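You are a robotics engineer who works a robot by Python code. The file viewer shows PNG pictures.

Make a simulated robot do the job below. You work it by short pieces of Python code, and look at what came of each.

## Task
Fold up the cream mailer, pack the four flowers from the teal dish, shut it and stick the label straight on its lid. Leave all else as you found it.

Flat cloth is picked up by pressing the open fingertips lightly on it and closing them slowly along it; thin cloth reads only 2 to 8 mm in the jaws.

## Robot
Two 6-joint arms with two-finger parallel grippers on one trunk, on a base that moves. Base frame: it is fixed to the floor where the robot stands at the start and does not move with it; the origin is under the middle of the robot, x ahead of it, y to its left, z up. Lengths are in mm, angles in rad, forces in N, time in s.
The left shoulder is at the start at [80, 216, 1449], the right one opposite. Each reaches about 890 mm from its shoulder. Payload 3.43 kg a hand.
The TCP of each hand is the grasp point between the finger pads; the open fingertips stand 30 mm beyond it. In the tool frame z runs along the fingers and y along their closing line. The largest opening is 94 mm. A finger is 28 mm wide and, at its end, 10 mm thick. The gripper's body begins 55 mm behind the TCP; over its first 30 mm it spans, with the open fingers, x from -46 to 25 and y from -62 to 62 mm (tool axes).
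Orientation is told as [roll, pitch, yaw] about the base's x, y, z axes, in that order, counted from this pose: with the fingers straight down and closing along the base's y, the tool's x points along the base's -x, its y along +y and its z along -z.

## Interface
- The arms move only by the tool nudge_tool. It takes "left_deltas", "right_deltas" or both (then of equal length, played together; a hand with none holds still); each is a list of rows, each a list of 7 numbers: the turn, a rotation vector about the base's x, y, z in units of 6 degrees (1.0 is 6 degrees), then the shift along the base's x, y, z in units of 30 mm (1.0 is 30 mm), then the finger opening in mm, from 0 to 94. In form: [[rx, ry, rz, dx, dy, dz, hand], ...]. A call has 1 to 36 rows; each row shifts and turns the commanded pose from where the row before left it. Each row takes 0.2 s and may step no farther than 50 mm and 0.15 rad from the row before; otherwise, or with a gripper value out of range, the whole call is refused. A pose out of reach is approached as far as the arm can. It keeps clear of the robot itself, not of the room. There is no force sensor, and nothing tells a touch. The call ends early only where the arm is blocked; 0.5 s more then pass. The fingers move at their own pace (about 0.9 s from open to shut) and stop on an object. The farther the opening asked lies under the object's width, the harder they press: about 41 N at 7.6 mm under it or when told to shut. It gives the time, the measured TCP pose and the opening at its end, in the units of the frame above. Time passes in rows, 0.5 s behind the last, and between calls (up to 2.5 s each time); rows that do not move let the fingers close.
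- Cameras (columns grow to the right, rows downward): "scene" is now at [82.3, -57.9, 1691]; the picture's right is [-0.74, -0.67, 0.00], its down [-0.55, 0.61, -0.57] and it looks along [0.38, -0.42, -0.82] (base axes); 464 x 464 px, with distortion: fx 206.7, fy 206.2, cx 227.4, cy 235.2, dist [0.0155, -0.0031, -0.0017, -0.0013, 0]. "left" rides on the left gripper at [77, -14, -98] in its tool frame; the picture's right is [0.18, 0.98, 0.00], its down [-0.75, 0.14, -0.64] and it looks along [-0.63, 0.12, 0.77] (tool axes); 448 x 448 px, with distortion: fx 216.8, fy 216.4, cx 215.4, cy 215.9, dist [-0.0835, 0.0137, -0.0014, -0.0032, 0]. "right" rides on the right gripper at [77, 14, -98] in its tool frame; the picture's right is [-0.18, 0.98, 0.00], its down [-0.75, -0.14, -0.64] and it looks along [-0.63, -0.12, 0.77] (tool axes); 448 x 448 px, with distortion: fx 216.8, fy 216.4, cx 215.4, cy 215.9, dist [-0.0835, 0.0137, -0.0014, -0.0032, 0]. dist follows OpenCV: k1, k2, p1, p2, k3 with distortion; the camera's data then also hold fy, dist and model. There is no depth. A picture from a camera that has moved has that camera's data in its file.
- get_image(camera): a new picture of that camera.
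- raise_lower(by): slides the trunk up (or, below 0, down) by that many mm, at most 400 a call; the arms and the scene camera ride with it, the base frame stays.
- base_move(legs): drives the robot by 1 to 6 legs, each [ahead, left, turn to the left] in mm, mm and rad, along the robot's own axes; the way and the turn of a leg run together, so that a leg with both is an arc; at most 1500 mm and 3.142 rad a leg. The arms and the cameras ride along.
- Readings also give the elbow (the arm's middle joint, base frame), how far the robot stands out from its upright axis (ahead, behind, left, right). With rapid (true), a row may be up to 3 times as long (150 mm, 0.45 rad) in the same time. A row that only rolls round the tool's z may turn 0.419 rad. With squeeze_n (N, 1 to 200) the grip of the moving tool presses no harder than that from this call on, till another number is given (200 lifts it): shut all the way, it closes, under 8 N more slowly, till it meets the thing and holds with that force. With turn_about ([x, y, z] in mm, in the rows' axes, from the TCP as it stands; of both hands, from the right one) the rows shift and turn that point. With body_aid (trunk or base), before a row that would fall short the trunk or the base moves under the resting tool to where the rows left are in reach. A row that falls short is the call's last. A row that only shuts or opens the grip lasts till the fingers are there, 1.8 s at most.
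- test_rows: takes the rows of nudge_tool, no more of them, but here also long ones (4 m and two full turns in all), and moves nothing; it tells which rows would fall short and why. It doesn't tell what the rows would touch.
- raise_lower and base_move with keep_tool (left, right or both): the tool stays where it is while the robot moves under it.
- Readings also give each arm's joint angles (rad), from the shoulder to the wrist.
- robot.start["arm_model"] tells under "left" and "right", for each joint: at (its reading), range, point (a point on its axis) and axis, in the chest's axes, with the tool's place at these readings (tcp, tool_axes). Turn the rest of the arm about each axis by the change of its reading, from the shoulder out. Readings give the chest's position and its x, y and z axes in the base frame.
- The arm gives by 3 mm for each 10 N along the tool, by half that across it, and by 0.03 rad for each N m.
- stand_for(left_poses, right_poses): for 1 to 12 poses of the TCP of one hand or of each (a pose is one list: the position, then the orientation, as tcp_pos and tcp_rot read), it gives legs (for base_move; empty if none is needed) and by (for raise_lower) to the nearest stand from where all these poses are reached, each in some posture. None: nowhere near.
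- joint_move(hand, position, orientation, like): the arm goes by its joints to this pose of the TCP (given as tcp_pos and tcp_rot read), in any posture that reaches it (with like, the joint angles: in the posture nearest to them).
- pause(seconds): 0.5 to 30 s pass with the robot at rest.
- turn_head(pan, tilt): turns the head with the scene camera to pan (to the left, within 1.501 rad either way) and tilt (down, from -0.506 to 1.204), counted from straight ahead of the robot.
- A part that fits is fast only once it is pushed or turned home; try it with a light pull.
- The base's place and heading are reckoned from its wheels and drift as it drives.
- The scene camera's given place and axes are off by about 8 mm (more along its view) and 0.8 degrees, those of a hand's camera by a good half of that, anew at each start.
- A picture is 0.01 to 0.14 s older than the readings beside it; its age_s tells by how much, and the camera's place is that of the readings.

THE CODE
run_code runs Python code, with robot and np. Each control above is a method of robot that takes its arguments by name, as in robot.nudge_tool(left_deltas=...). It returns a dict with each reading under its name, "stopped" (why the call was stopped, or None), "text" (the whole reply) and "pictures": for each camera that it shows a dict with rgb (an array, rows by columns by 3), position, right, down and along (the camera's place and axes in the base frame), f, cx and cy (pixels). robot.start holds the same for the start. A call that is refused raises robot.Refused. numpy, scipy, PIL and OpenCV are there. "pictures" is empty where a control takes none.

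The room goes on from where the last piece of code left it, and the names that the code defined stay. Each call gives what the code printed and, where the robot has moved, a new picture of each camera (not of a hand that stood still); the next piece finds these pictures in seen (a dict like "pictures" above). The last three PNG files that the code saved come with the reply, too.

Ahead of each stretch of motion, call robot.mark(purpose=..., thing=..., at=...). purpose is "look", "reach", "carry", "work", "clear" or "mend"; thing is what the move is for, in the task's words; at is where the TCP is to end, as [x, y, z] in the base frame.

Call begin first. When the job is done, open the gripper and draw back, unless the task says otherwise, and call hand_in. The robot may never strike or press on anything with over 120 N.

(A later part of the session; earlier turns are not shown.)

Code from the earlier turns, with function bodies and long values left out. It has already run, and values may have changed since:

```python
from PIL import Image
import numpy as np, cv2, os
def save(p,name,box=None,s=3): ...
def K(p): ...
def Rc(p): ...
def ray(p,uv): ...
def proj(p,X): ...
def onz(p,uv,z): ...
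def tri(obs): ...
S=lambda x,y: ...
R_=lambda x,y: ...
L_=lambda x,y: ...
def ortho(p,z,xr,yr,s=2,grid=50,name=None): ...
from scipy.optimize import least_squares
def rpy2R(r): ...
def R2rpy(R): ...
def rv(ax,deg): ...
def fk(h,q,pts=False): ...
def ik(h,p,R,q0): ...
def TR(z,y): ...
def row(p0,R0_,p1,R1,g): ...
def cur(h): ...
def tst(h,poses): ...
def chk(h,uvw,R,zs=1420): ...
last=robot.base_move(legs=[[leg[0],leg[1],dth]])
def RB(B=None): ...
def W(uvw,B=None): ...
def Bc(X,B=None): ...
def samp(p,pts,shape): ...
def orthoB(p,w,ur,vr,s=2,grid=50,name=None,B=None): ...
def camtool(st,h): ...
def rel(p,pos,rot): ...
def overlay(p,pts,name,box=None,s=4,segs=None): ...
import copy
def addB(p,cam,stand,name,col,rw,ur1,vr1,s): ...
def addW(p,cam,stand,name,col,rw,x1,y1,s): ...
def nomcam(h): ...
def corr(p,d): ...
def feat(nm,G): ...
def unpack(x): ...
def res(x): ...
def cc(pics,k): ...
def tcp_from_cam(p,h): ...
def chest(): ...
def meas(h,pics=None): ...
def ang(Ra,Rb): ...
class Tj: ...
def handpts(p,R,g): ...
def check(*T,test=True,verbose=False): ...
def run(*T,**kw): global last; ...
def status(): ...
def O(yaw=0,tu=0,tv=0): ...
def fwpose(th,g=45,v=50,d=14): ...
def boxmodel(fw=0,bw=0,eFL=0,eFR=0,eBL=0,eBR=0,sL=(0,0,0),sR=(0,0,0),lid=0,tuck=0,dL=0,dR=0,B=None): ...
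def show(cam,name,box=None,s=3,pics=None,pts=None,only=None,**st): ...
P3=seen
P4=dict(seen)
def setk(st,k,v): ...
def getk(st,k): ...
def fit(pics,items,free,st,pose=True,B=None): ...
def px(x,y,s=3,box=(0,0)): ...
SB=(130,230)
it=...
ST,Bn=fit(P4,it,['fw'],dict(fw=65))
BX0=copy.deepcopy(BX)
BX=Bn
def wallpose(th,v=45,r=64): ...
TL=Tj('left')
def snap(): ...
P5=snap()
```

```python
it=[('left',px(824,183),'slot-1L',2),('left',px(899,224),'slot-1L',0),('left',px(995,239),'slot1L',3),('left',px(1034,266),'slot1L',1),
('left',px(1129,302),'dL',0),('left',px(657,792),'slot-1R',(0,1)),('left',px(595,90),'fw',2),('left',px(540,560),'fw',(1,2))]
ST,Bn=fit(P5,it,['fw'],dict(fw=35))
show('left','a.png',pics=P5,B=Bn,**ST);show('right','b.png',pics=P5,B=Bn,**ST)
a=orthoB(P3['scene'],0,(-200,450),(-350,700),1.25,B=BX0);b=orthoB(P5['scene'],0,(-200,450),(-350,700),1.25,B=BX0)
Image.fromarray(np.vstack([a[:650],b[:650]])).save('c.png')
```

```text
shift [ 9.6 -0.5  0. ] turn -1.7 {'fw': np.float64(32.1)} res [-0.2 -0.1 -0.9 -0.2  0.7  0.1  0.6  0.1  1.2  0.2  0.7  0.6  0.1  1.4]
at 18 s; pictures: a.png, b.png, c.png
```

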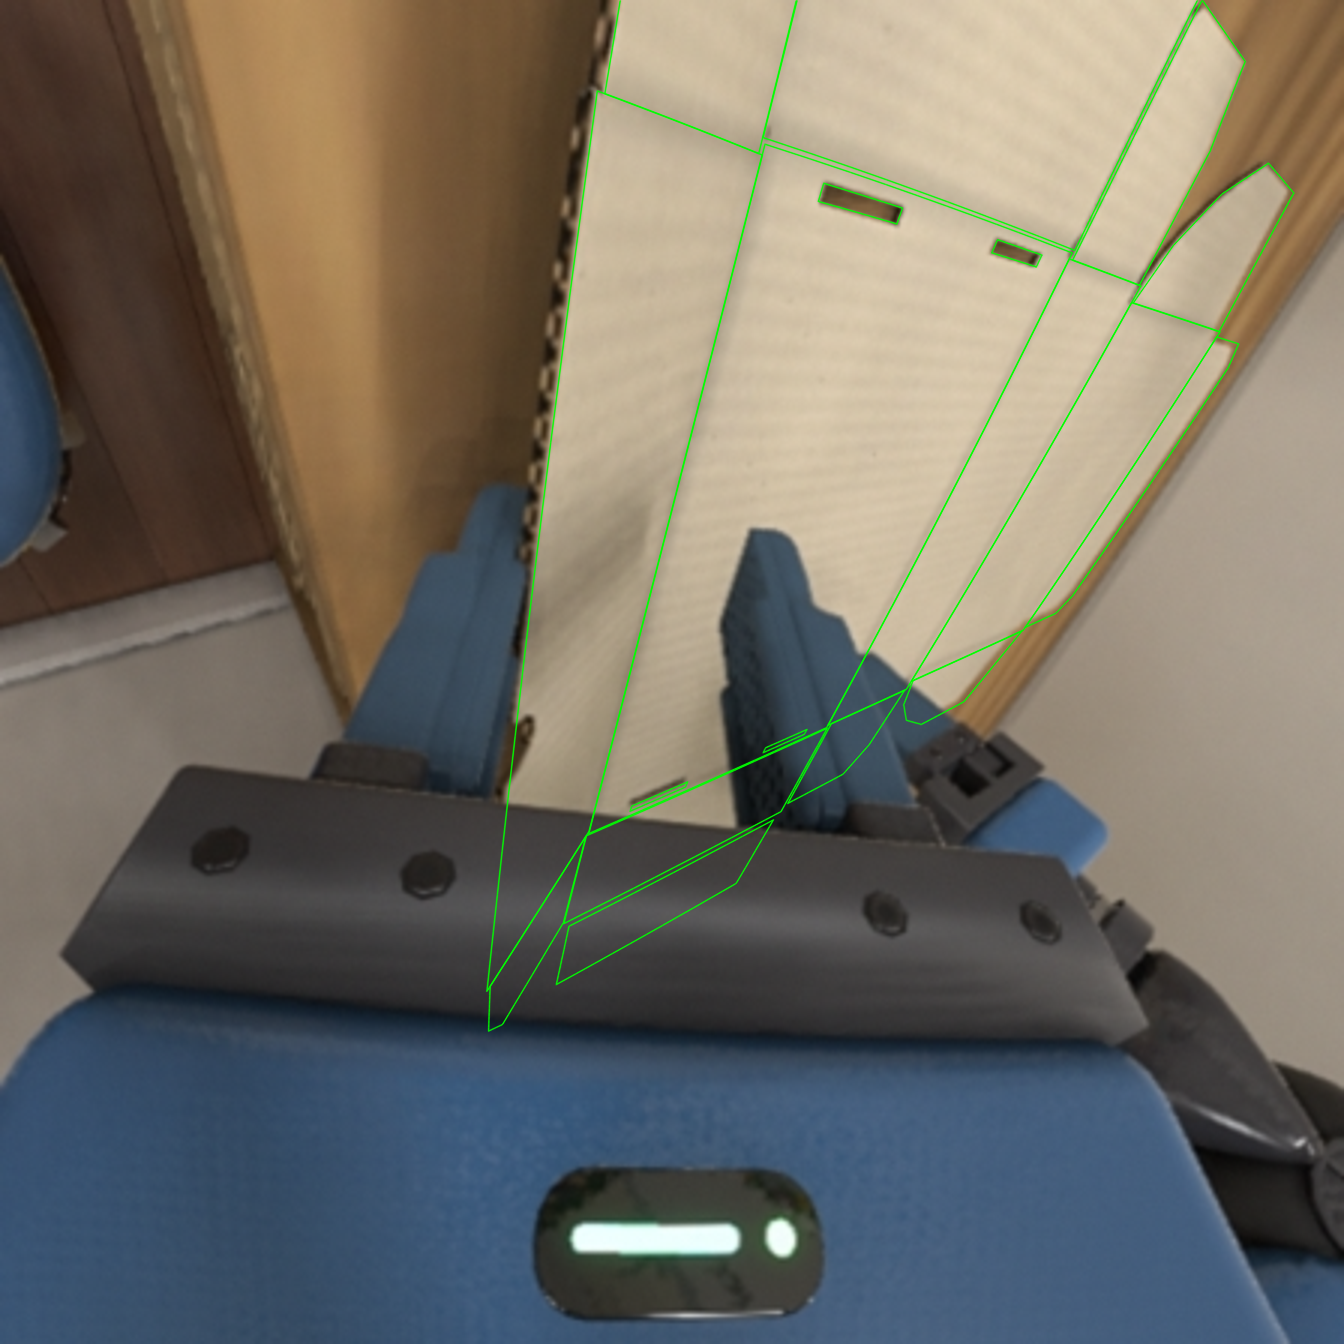

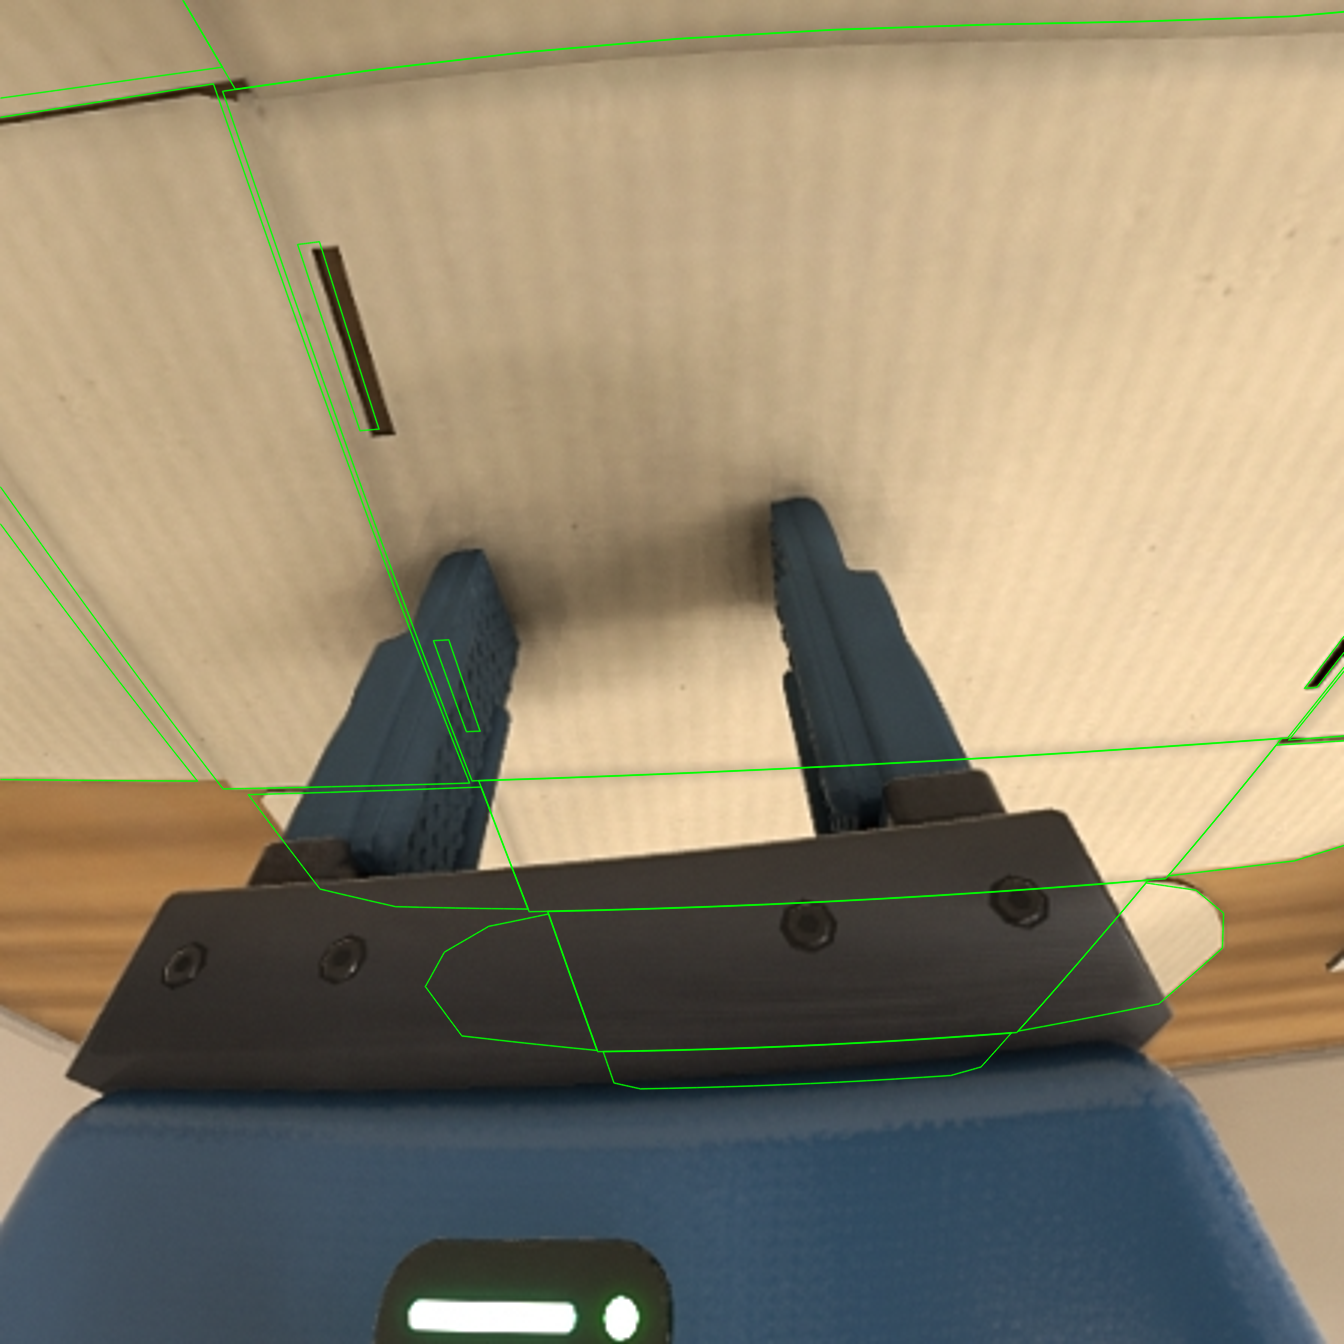

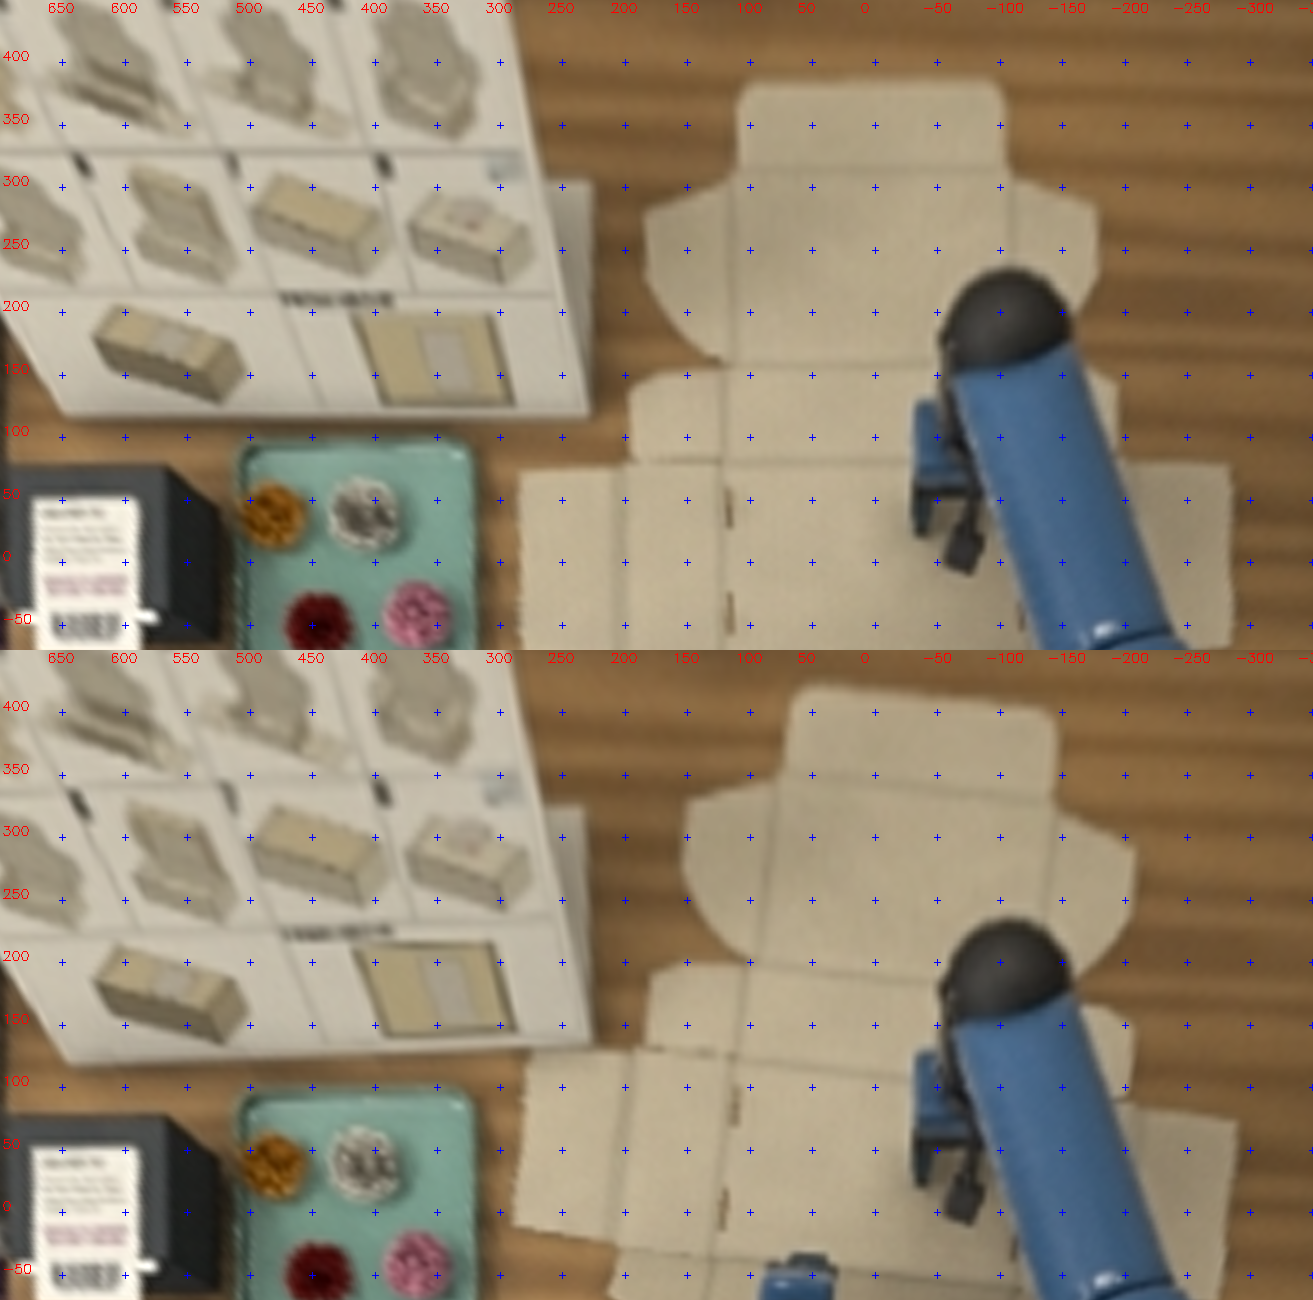

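```python
BX=Bn
TL=Tj('left');TL.to(TL.p+[-14,0,4],None,54,n=2)
check(TL,test=False)
robot.mark(purpose='mend',thing='cream mailer front wall',at=W(TL.p).tolist())
run(TL);
P6=snap();show('left','a.png',pics=P6,**ST);
```

```text
rows 2
left ik err 0.0 maxdq 0.02 q6 -1.04..-1.02 q7 -0.84..-0.81 elbow min 1.71 step 7 0.000  minv(wrist/elbow) 38 low 8.9
hand gap 48 at row 0
t 18.7 chest z 1448.8
left at [-141.7   41.6   56.9] dev [-1.1 -0.2  0.4] rot dev [-0.  0.  0.] open 53.7
right at [ 11.  -69.6  30.7] dev [-1.  -0.4  3.7] rot dev [-0.001  0.002 -0.002] open 60.1
at 19 s; pictures: scene, left, a.png
```

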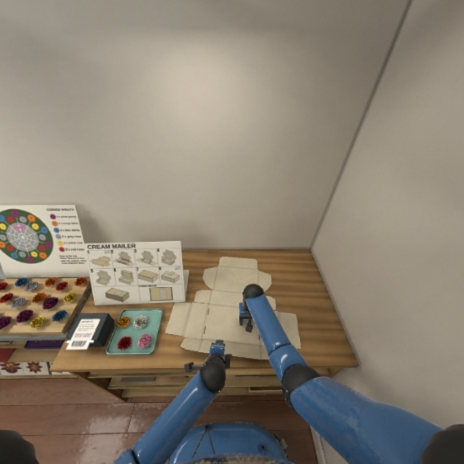

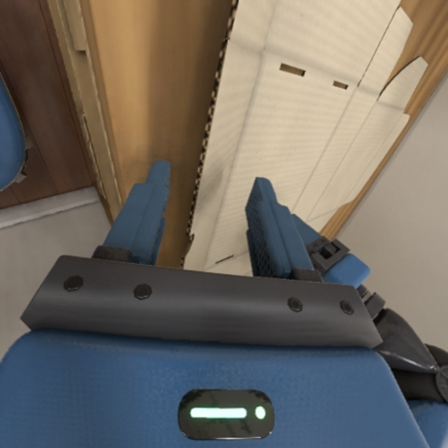

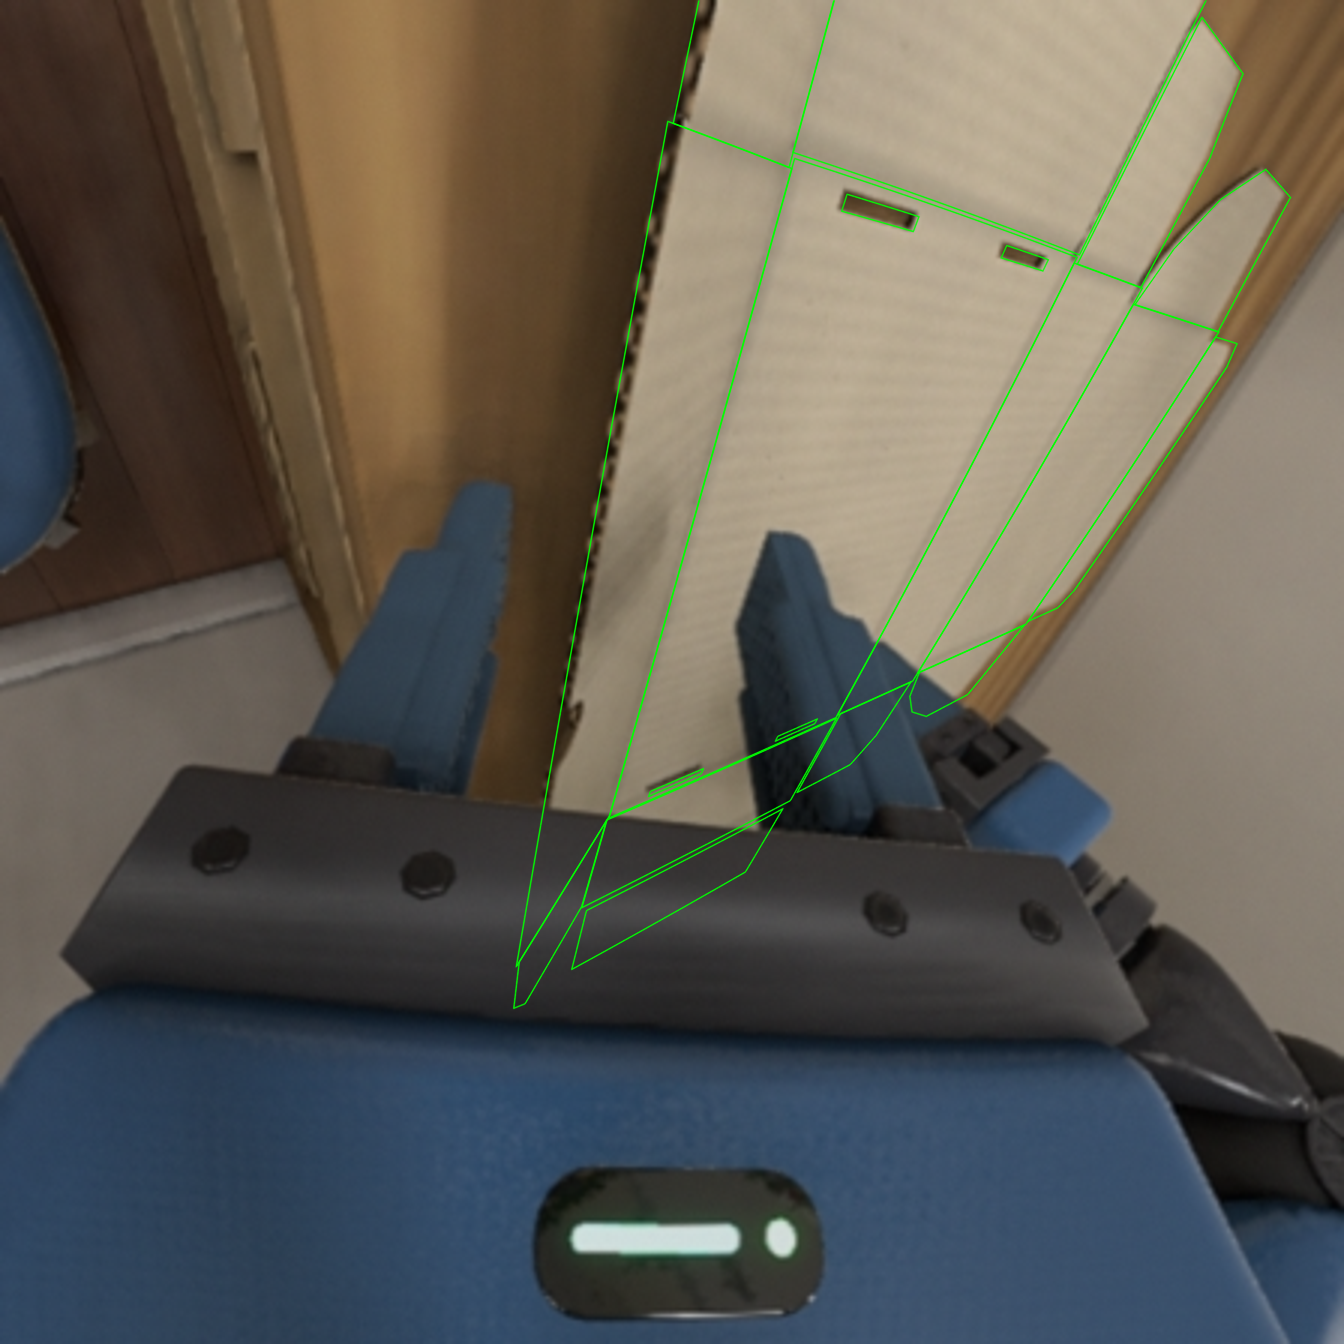

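```python
def lerpB(A,B,f): return dict(o=A['o']*(1-f)+B['o']*f,a=A['a']*(1-f)+B['a']*f)
def inB(pose,B):
    p,R=pose;return Bc(W(p,B)),RB().T@RB(B)@R
BXt=dict(o=W([-25,0,0],BX0),a=-0.1485)
VP=43
TL=Tj('left');TRr=Tj('right')
TL.to(*wallpose(37,VP,84),g=24,n=3).to(*wallpose(37,VP,66),n=2).wait(1,0)
n0=len(TL)
ths=np.linspace(37,110,11)[1:]
for i,th in enumerate(ths): TL.to(*inB(wallpose(th,VP,66),lerpB(BX,BXt,(i+1)/10)))
TRr.until(3).via([(TRr.p+[0,-5,75],None,0),inB(([-60,-170,135],O(0)),BXt),inB(([-118,-168,128],O(0)),BXt)],v=25)
check(TL,TRr,test=False)
robot.mark(purpose='work',thing='cream mailer front wall',at=W(TL.p).tolist())
run(TL,TRr);BX=BXt
P7=snap();show('left','a.png',pics=P7,fw=110);show('right','b.png',pics=P7,fw=110);
```

```text
rows 16
left ik err 0.0 maxdq 0.25 q6 -1.84..-0.71 q7 -1.10..-0.32 elbow min 1.25 step 9 0.128  minv(wrist/elbow) 31 low 3.3
right ik err 0.0 maxdq 0.13 q6 -1.87..-1.42 q7 0.07..0.27 elbow min 1.09 step 31 0.000  minv(wrist/elbow) -253 low -3.0
hand gap 53 at row 0
t 22.4 chest z 1447.1
left at [-110.9   29.4   64.4] dev [ 1.7 -0.7  2. ] rot dev [-0.003 -0.005 -0.002] open 6.8
right at [-149. -185.  127.] dev [-0.6  1.5 -1. ] rot dev [ 0.    -0.002 -0.001] open 0.0
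at 22 s; pictures: scene, right, left, a.png, b.png
```

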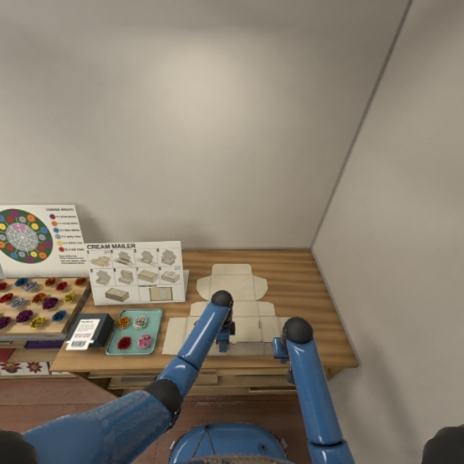

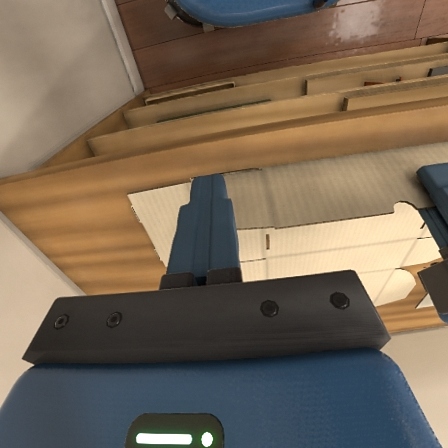

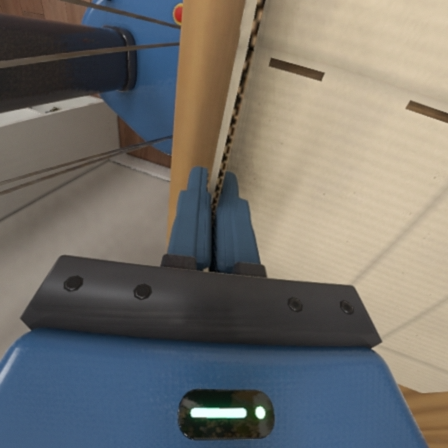

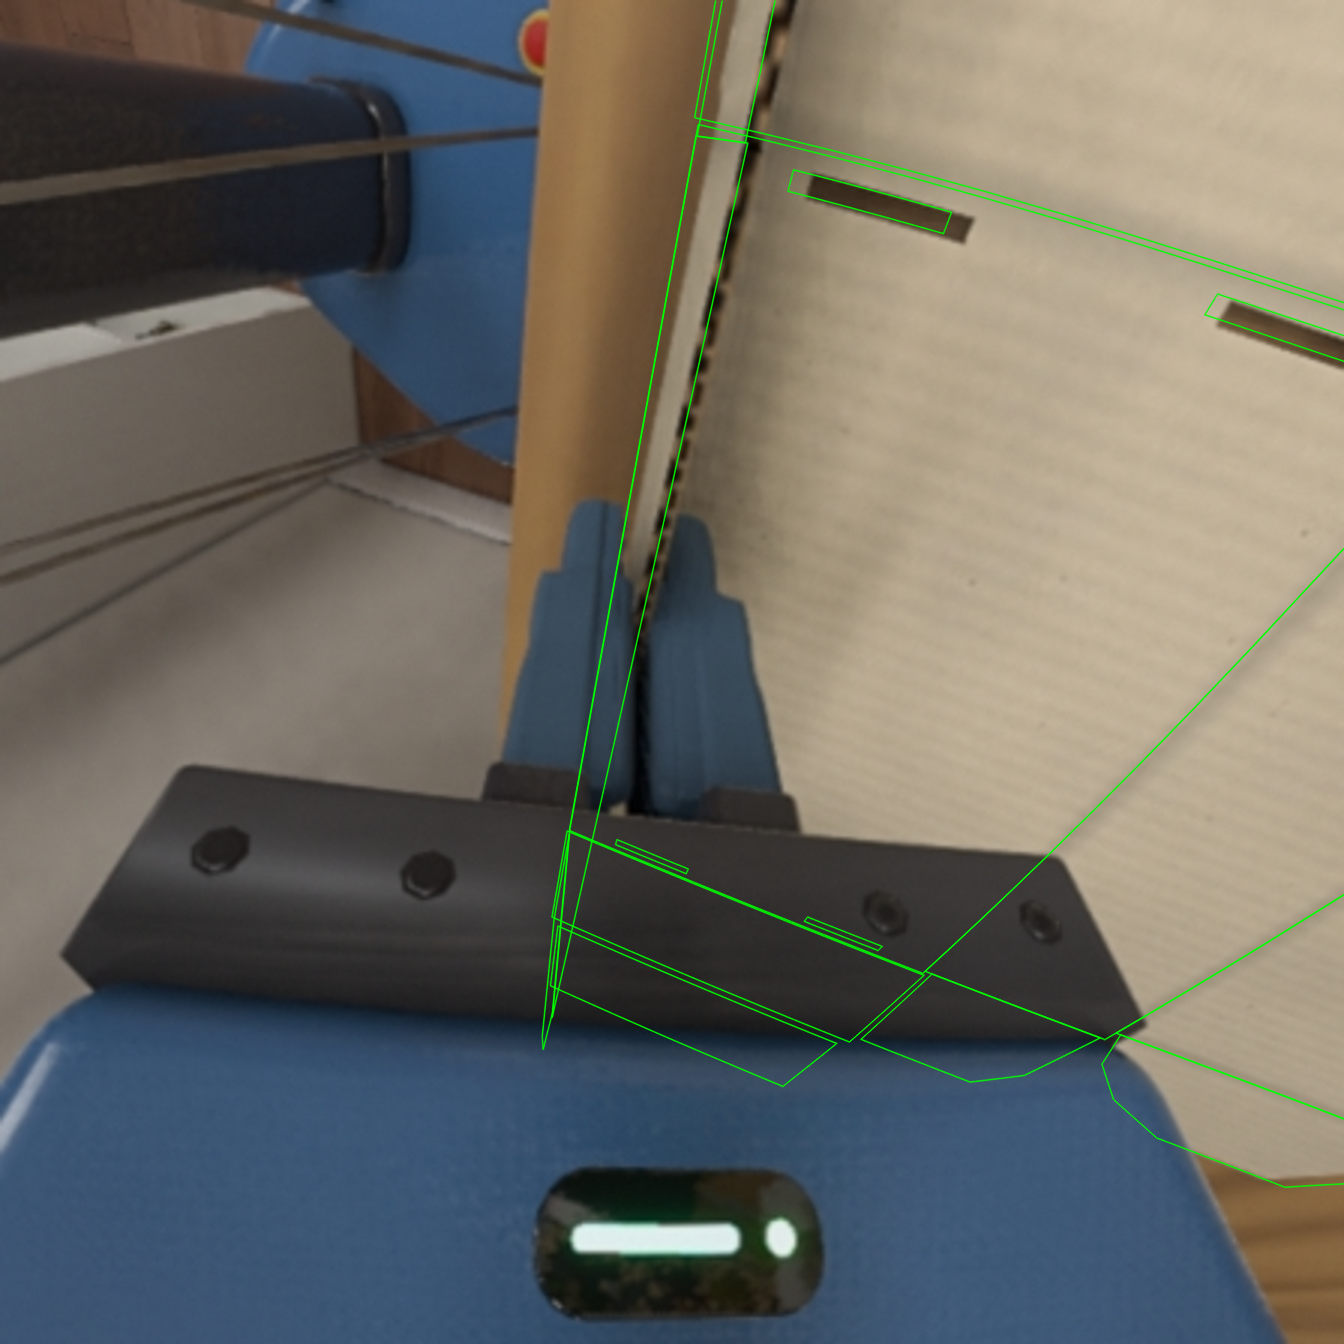

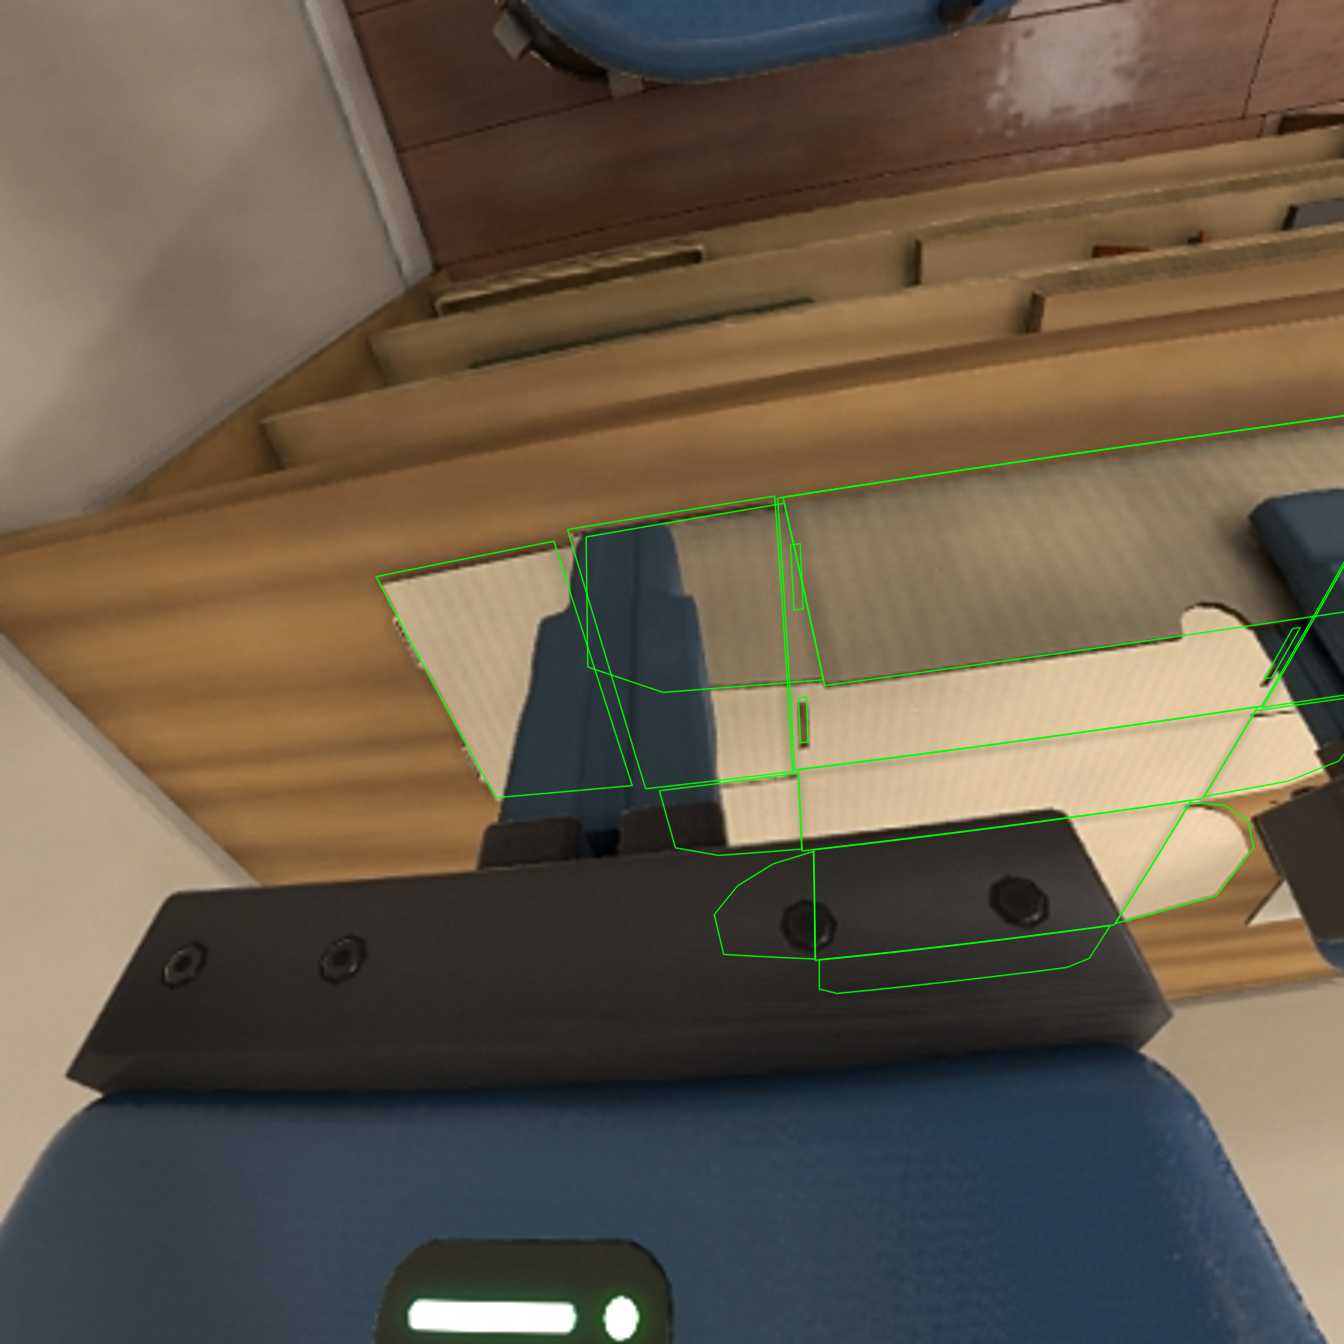

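```python
it=[('left',px(812,174),'slot-1L',2),('left',px(965,244),'slot-1L',0),('left',px(1229,300),'slot1L',3),
('right',px(825,685),'fw',1),('right',px(1100,648),'fw',(1,2)),('right',px(381,583),'iR',1),('right',px(497,797),'iR',2),('right',px(1190,803),'dL',0),('left',px(725,300),'fw',(1,2))]
ST,Bn=fit(P7,it,['fw'],dict(fw=108))
save(P7['left'],'a.png',(150,120,290,290),8)
print(last['text'])
```

```text
shift [ 3.4 -0.2  0. ] turn -0.2 {'fw': np.float64(108.3)} res [-0.3 -0.  -1.2 -1.7  2.2  0.4 -0.1  1.2 -0.9 -0.9 -0.6 -0.2  1.  -1.2  0.9  0.3]
t: 22.4
left_tcp_pos: [497.1, -454.9, 867.5]
left_tcp_rot: [-0.344, -0.004, -1.721]
left_opening: 6.8
left_joint angles: [-0.452, 0.265, 0.0, 1.272, 0.155, -1.847, -1.103]
left_elbow: [302.3, -284.8, 1110.3]
right_tcp_pos: [404.3, -651.6, 930.2]
right_tcp_rot: [0.0, -0.002, -0.15]
right_opening: 0.0
right_joint angles: [-0.101, -0.227, 0.0, 2.065, 0.0, -1.836, 0.103]
right_elbow: [88.5, -635.6, 1085.7]
left joints allow a turn about the tool's z of: [1.92, -4.014]
right joints allow a turn about the tool's z of: [2.793, -2.967]
trunk travel left (down, up): [-780.0, 60.0]
robot x, y, heading: [86.2, -411.4, -0.145]
stands out: [544.0, 379.0, 374.0, 373.0]
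chest position: [85.8, -413.7, 1447.1]
chest axes: [[0.989, -0.1477, -0.0008], [0.1477, 0.989, 0.0001], [0.0008, -0.0003, 1.0]]
head pan, tilt: [-0.002, 0.75]
at 22 s; pictures: a.png
```

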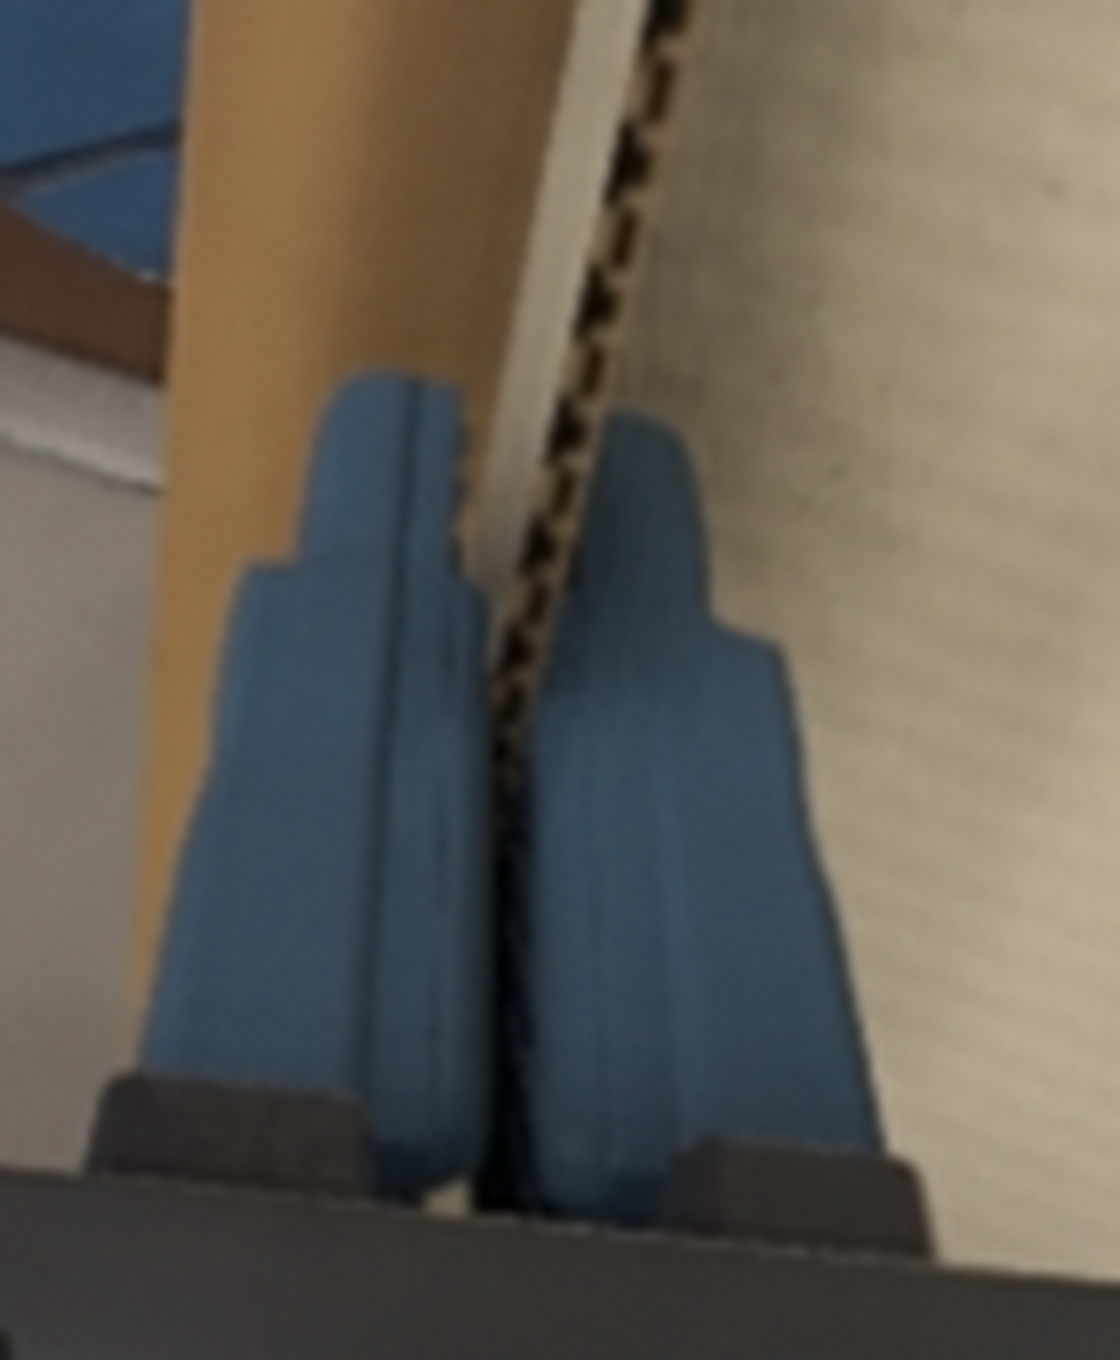

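```python
BL=copy.deepcopy(BXt);BX=dict(o=W([2,0,0],BXt),a=BXt['a'])
def earpose(phi,su=-1,sv=-1,r=45,w=46,clear=0):
    "closed upright fingers against an ear's outer face; su=-1 front, sv=-1 right"
    a=np.radians(phi);d=np.array([-su*np.sin(a),sv*np.cos(a),0]);m=np.array([su*np.cos(a),sv*np.sin(a),0])
    s=14*(abs(np.cos(a))+abs(np.sin(a)))+2+clear
    return np.array([su*79,sv*120,w])+r*d+s*m
TL=Tj('left');TRr=Tj('right')
for th in (117,124,128,128,121,114,107,100,94,89): TL.to(*inB(wallpose(th,VP,66.5),BL),n=1)
TRr.until(6).via([(earpose(0,clear=14,w=90),O(0)),(earpose(0,clear=10),O(0))],v=25)
TRr.until(11)
for ph in (5,20,35,50,65,80,95,105,105): TRr.to(earpose(ph),n=1)
TRr.to(earpose(90,clear=22)+[0,0,5],n=2)
check(TL,TRr,test=False)
robot.mark(purpose='work',thing='cream mailer right front ear',at=W(TRr.p).tolist())
run(TL,TRr)
P8=snap();show('left','a.png',pics=P8,fw=90,eFR=90);show('right','b.png',pics=P8,fw=90,eFR=90);
```

```text
rows 22
left ik err 0.0 maxdq 0.33 q6 -1.88..-1.64 q7 -1.20..-1.00 elbow min 0.62 step 8 0.122  minv(wrist/elbow) 43 low 23.2
right ik err 0.0 maxdq 0.07 q6 -1.84..-1.58 q7 0.08..0.18 elbow min 1.56 step 21 0.000  minv(wrist/elbow) -198 low 16.0
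hand gap 62 at row 19
t 27.3 chest z 1448.5
left at [-83.6  42.9  68.9] dev [-0.5 -0.1  2.4] rot dev [-0.002 -0.001  0.002] open 6.7
right at [ -35.  -156.3   52.5] dev [-1.   1.7  1.5] rot dev [ 0.002 -0.002 -0.001] open 0.0
at 27 s; pictures: scene, right, left, a.png, b.png
```

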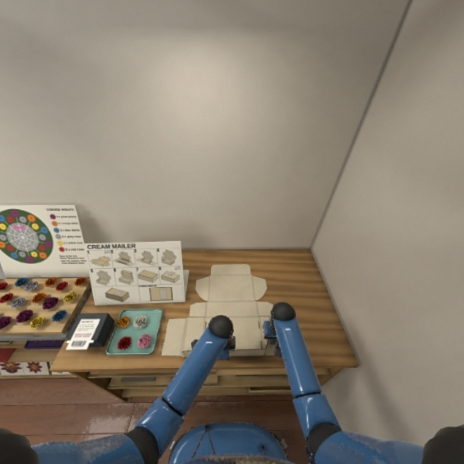

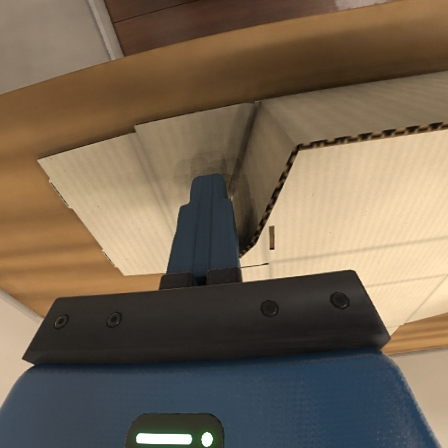

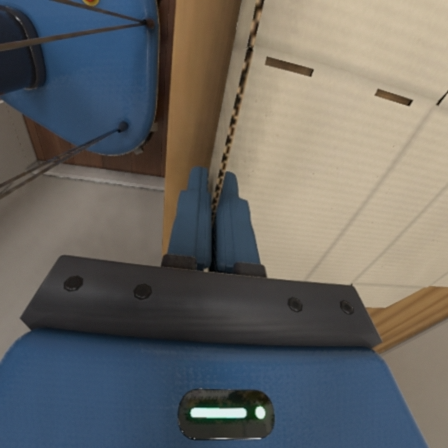

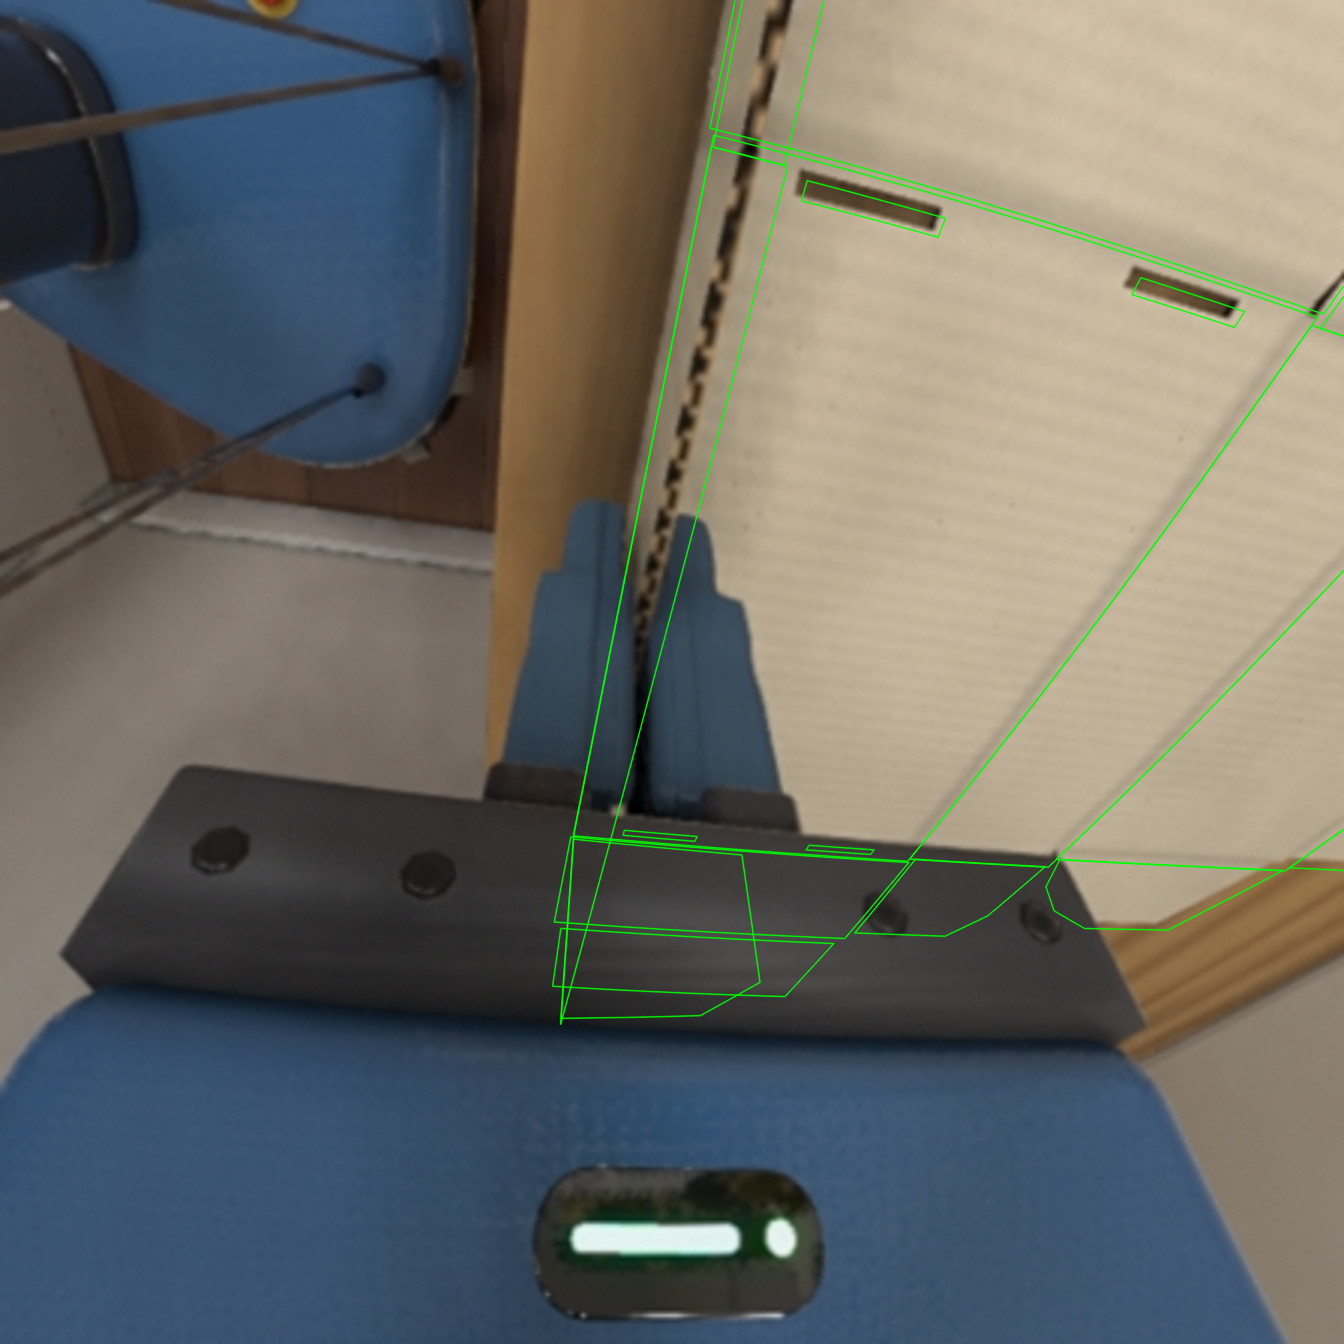

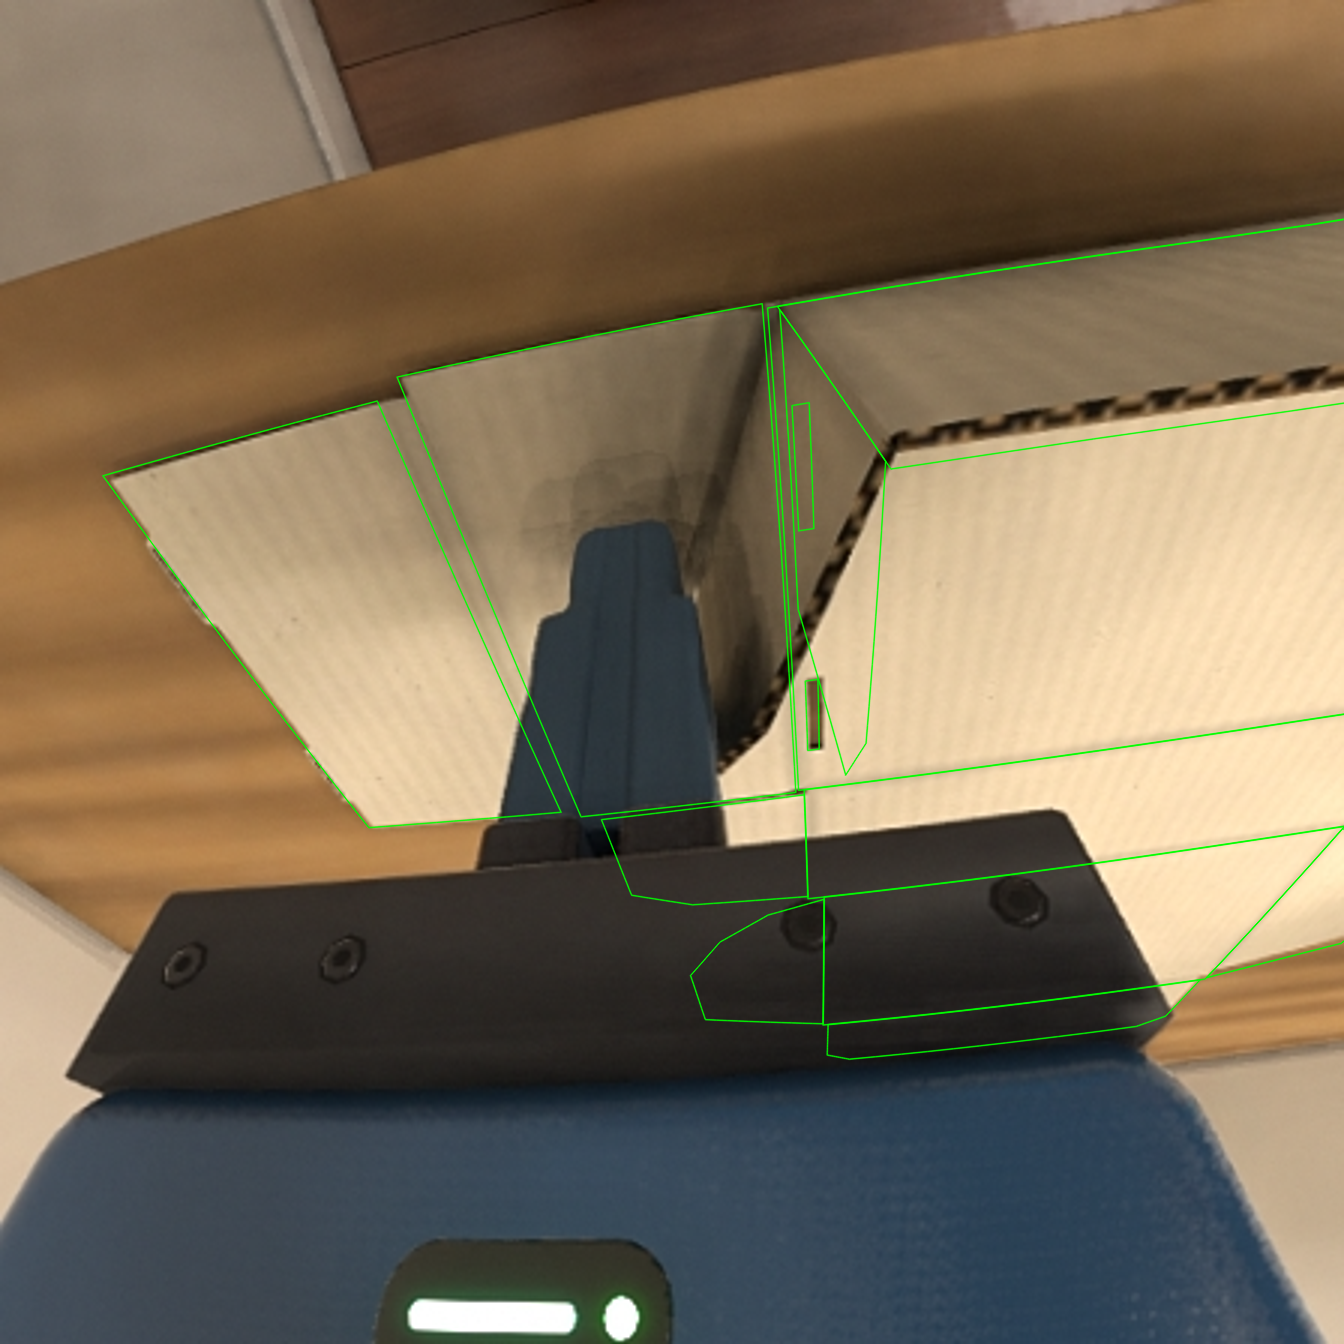

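```python
it=[('left',px(801,171),'slot-1L',2),('left',px(935,229),'slot-1L',0),('left',px(1132,267),'slot1L',3),
('right',px(894,440),'fw',1),('right',px(1250,385),'fw',(1,2)),('right',px(111,480),'iR',1),('right',px(372,826),'iR',2),('right',px(762,725),'eFR',3),('right',px(830,575),'eFR',(3,4))]
ST,Bn=fit(P8,it,['fw','eFR'],dict(fw=90,eFR=70))
show('right','b.png',(150,80,330,300),6,pics=P8,B=Bn,**ST);
```

```text
shift [-1.1  1.2  0. ] turn 0.4 {'fw': np.float64(87.7), 'eFR': np.float64(69.2)} res [-0.7  0.9 -1.1  0.1  1.7  0.5  1.  -0.3 -0.1 -1.1 -0.3  0.7  0.8 -0.3  4.7 -0.5]
at 27 s; pictures: b.png
```

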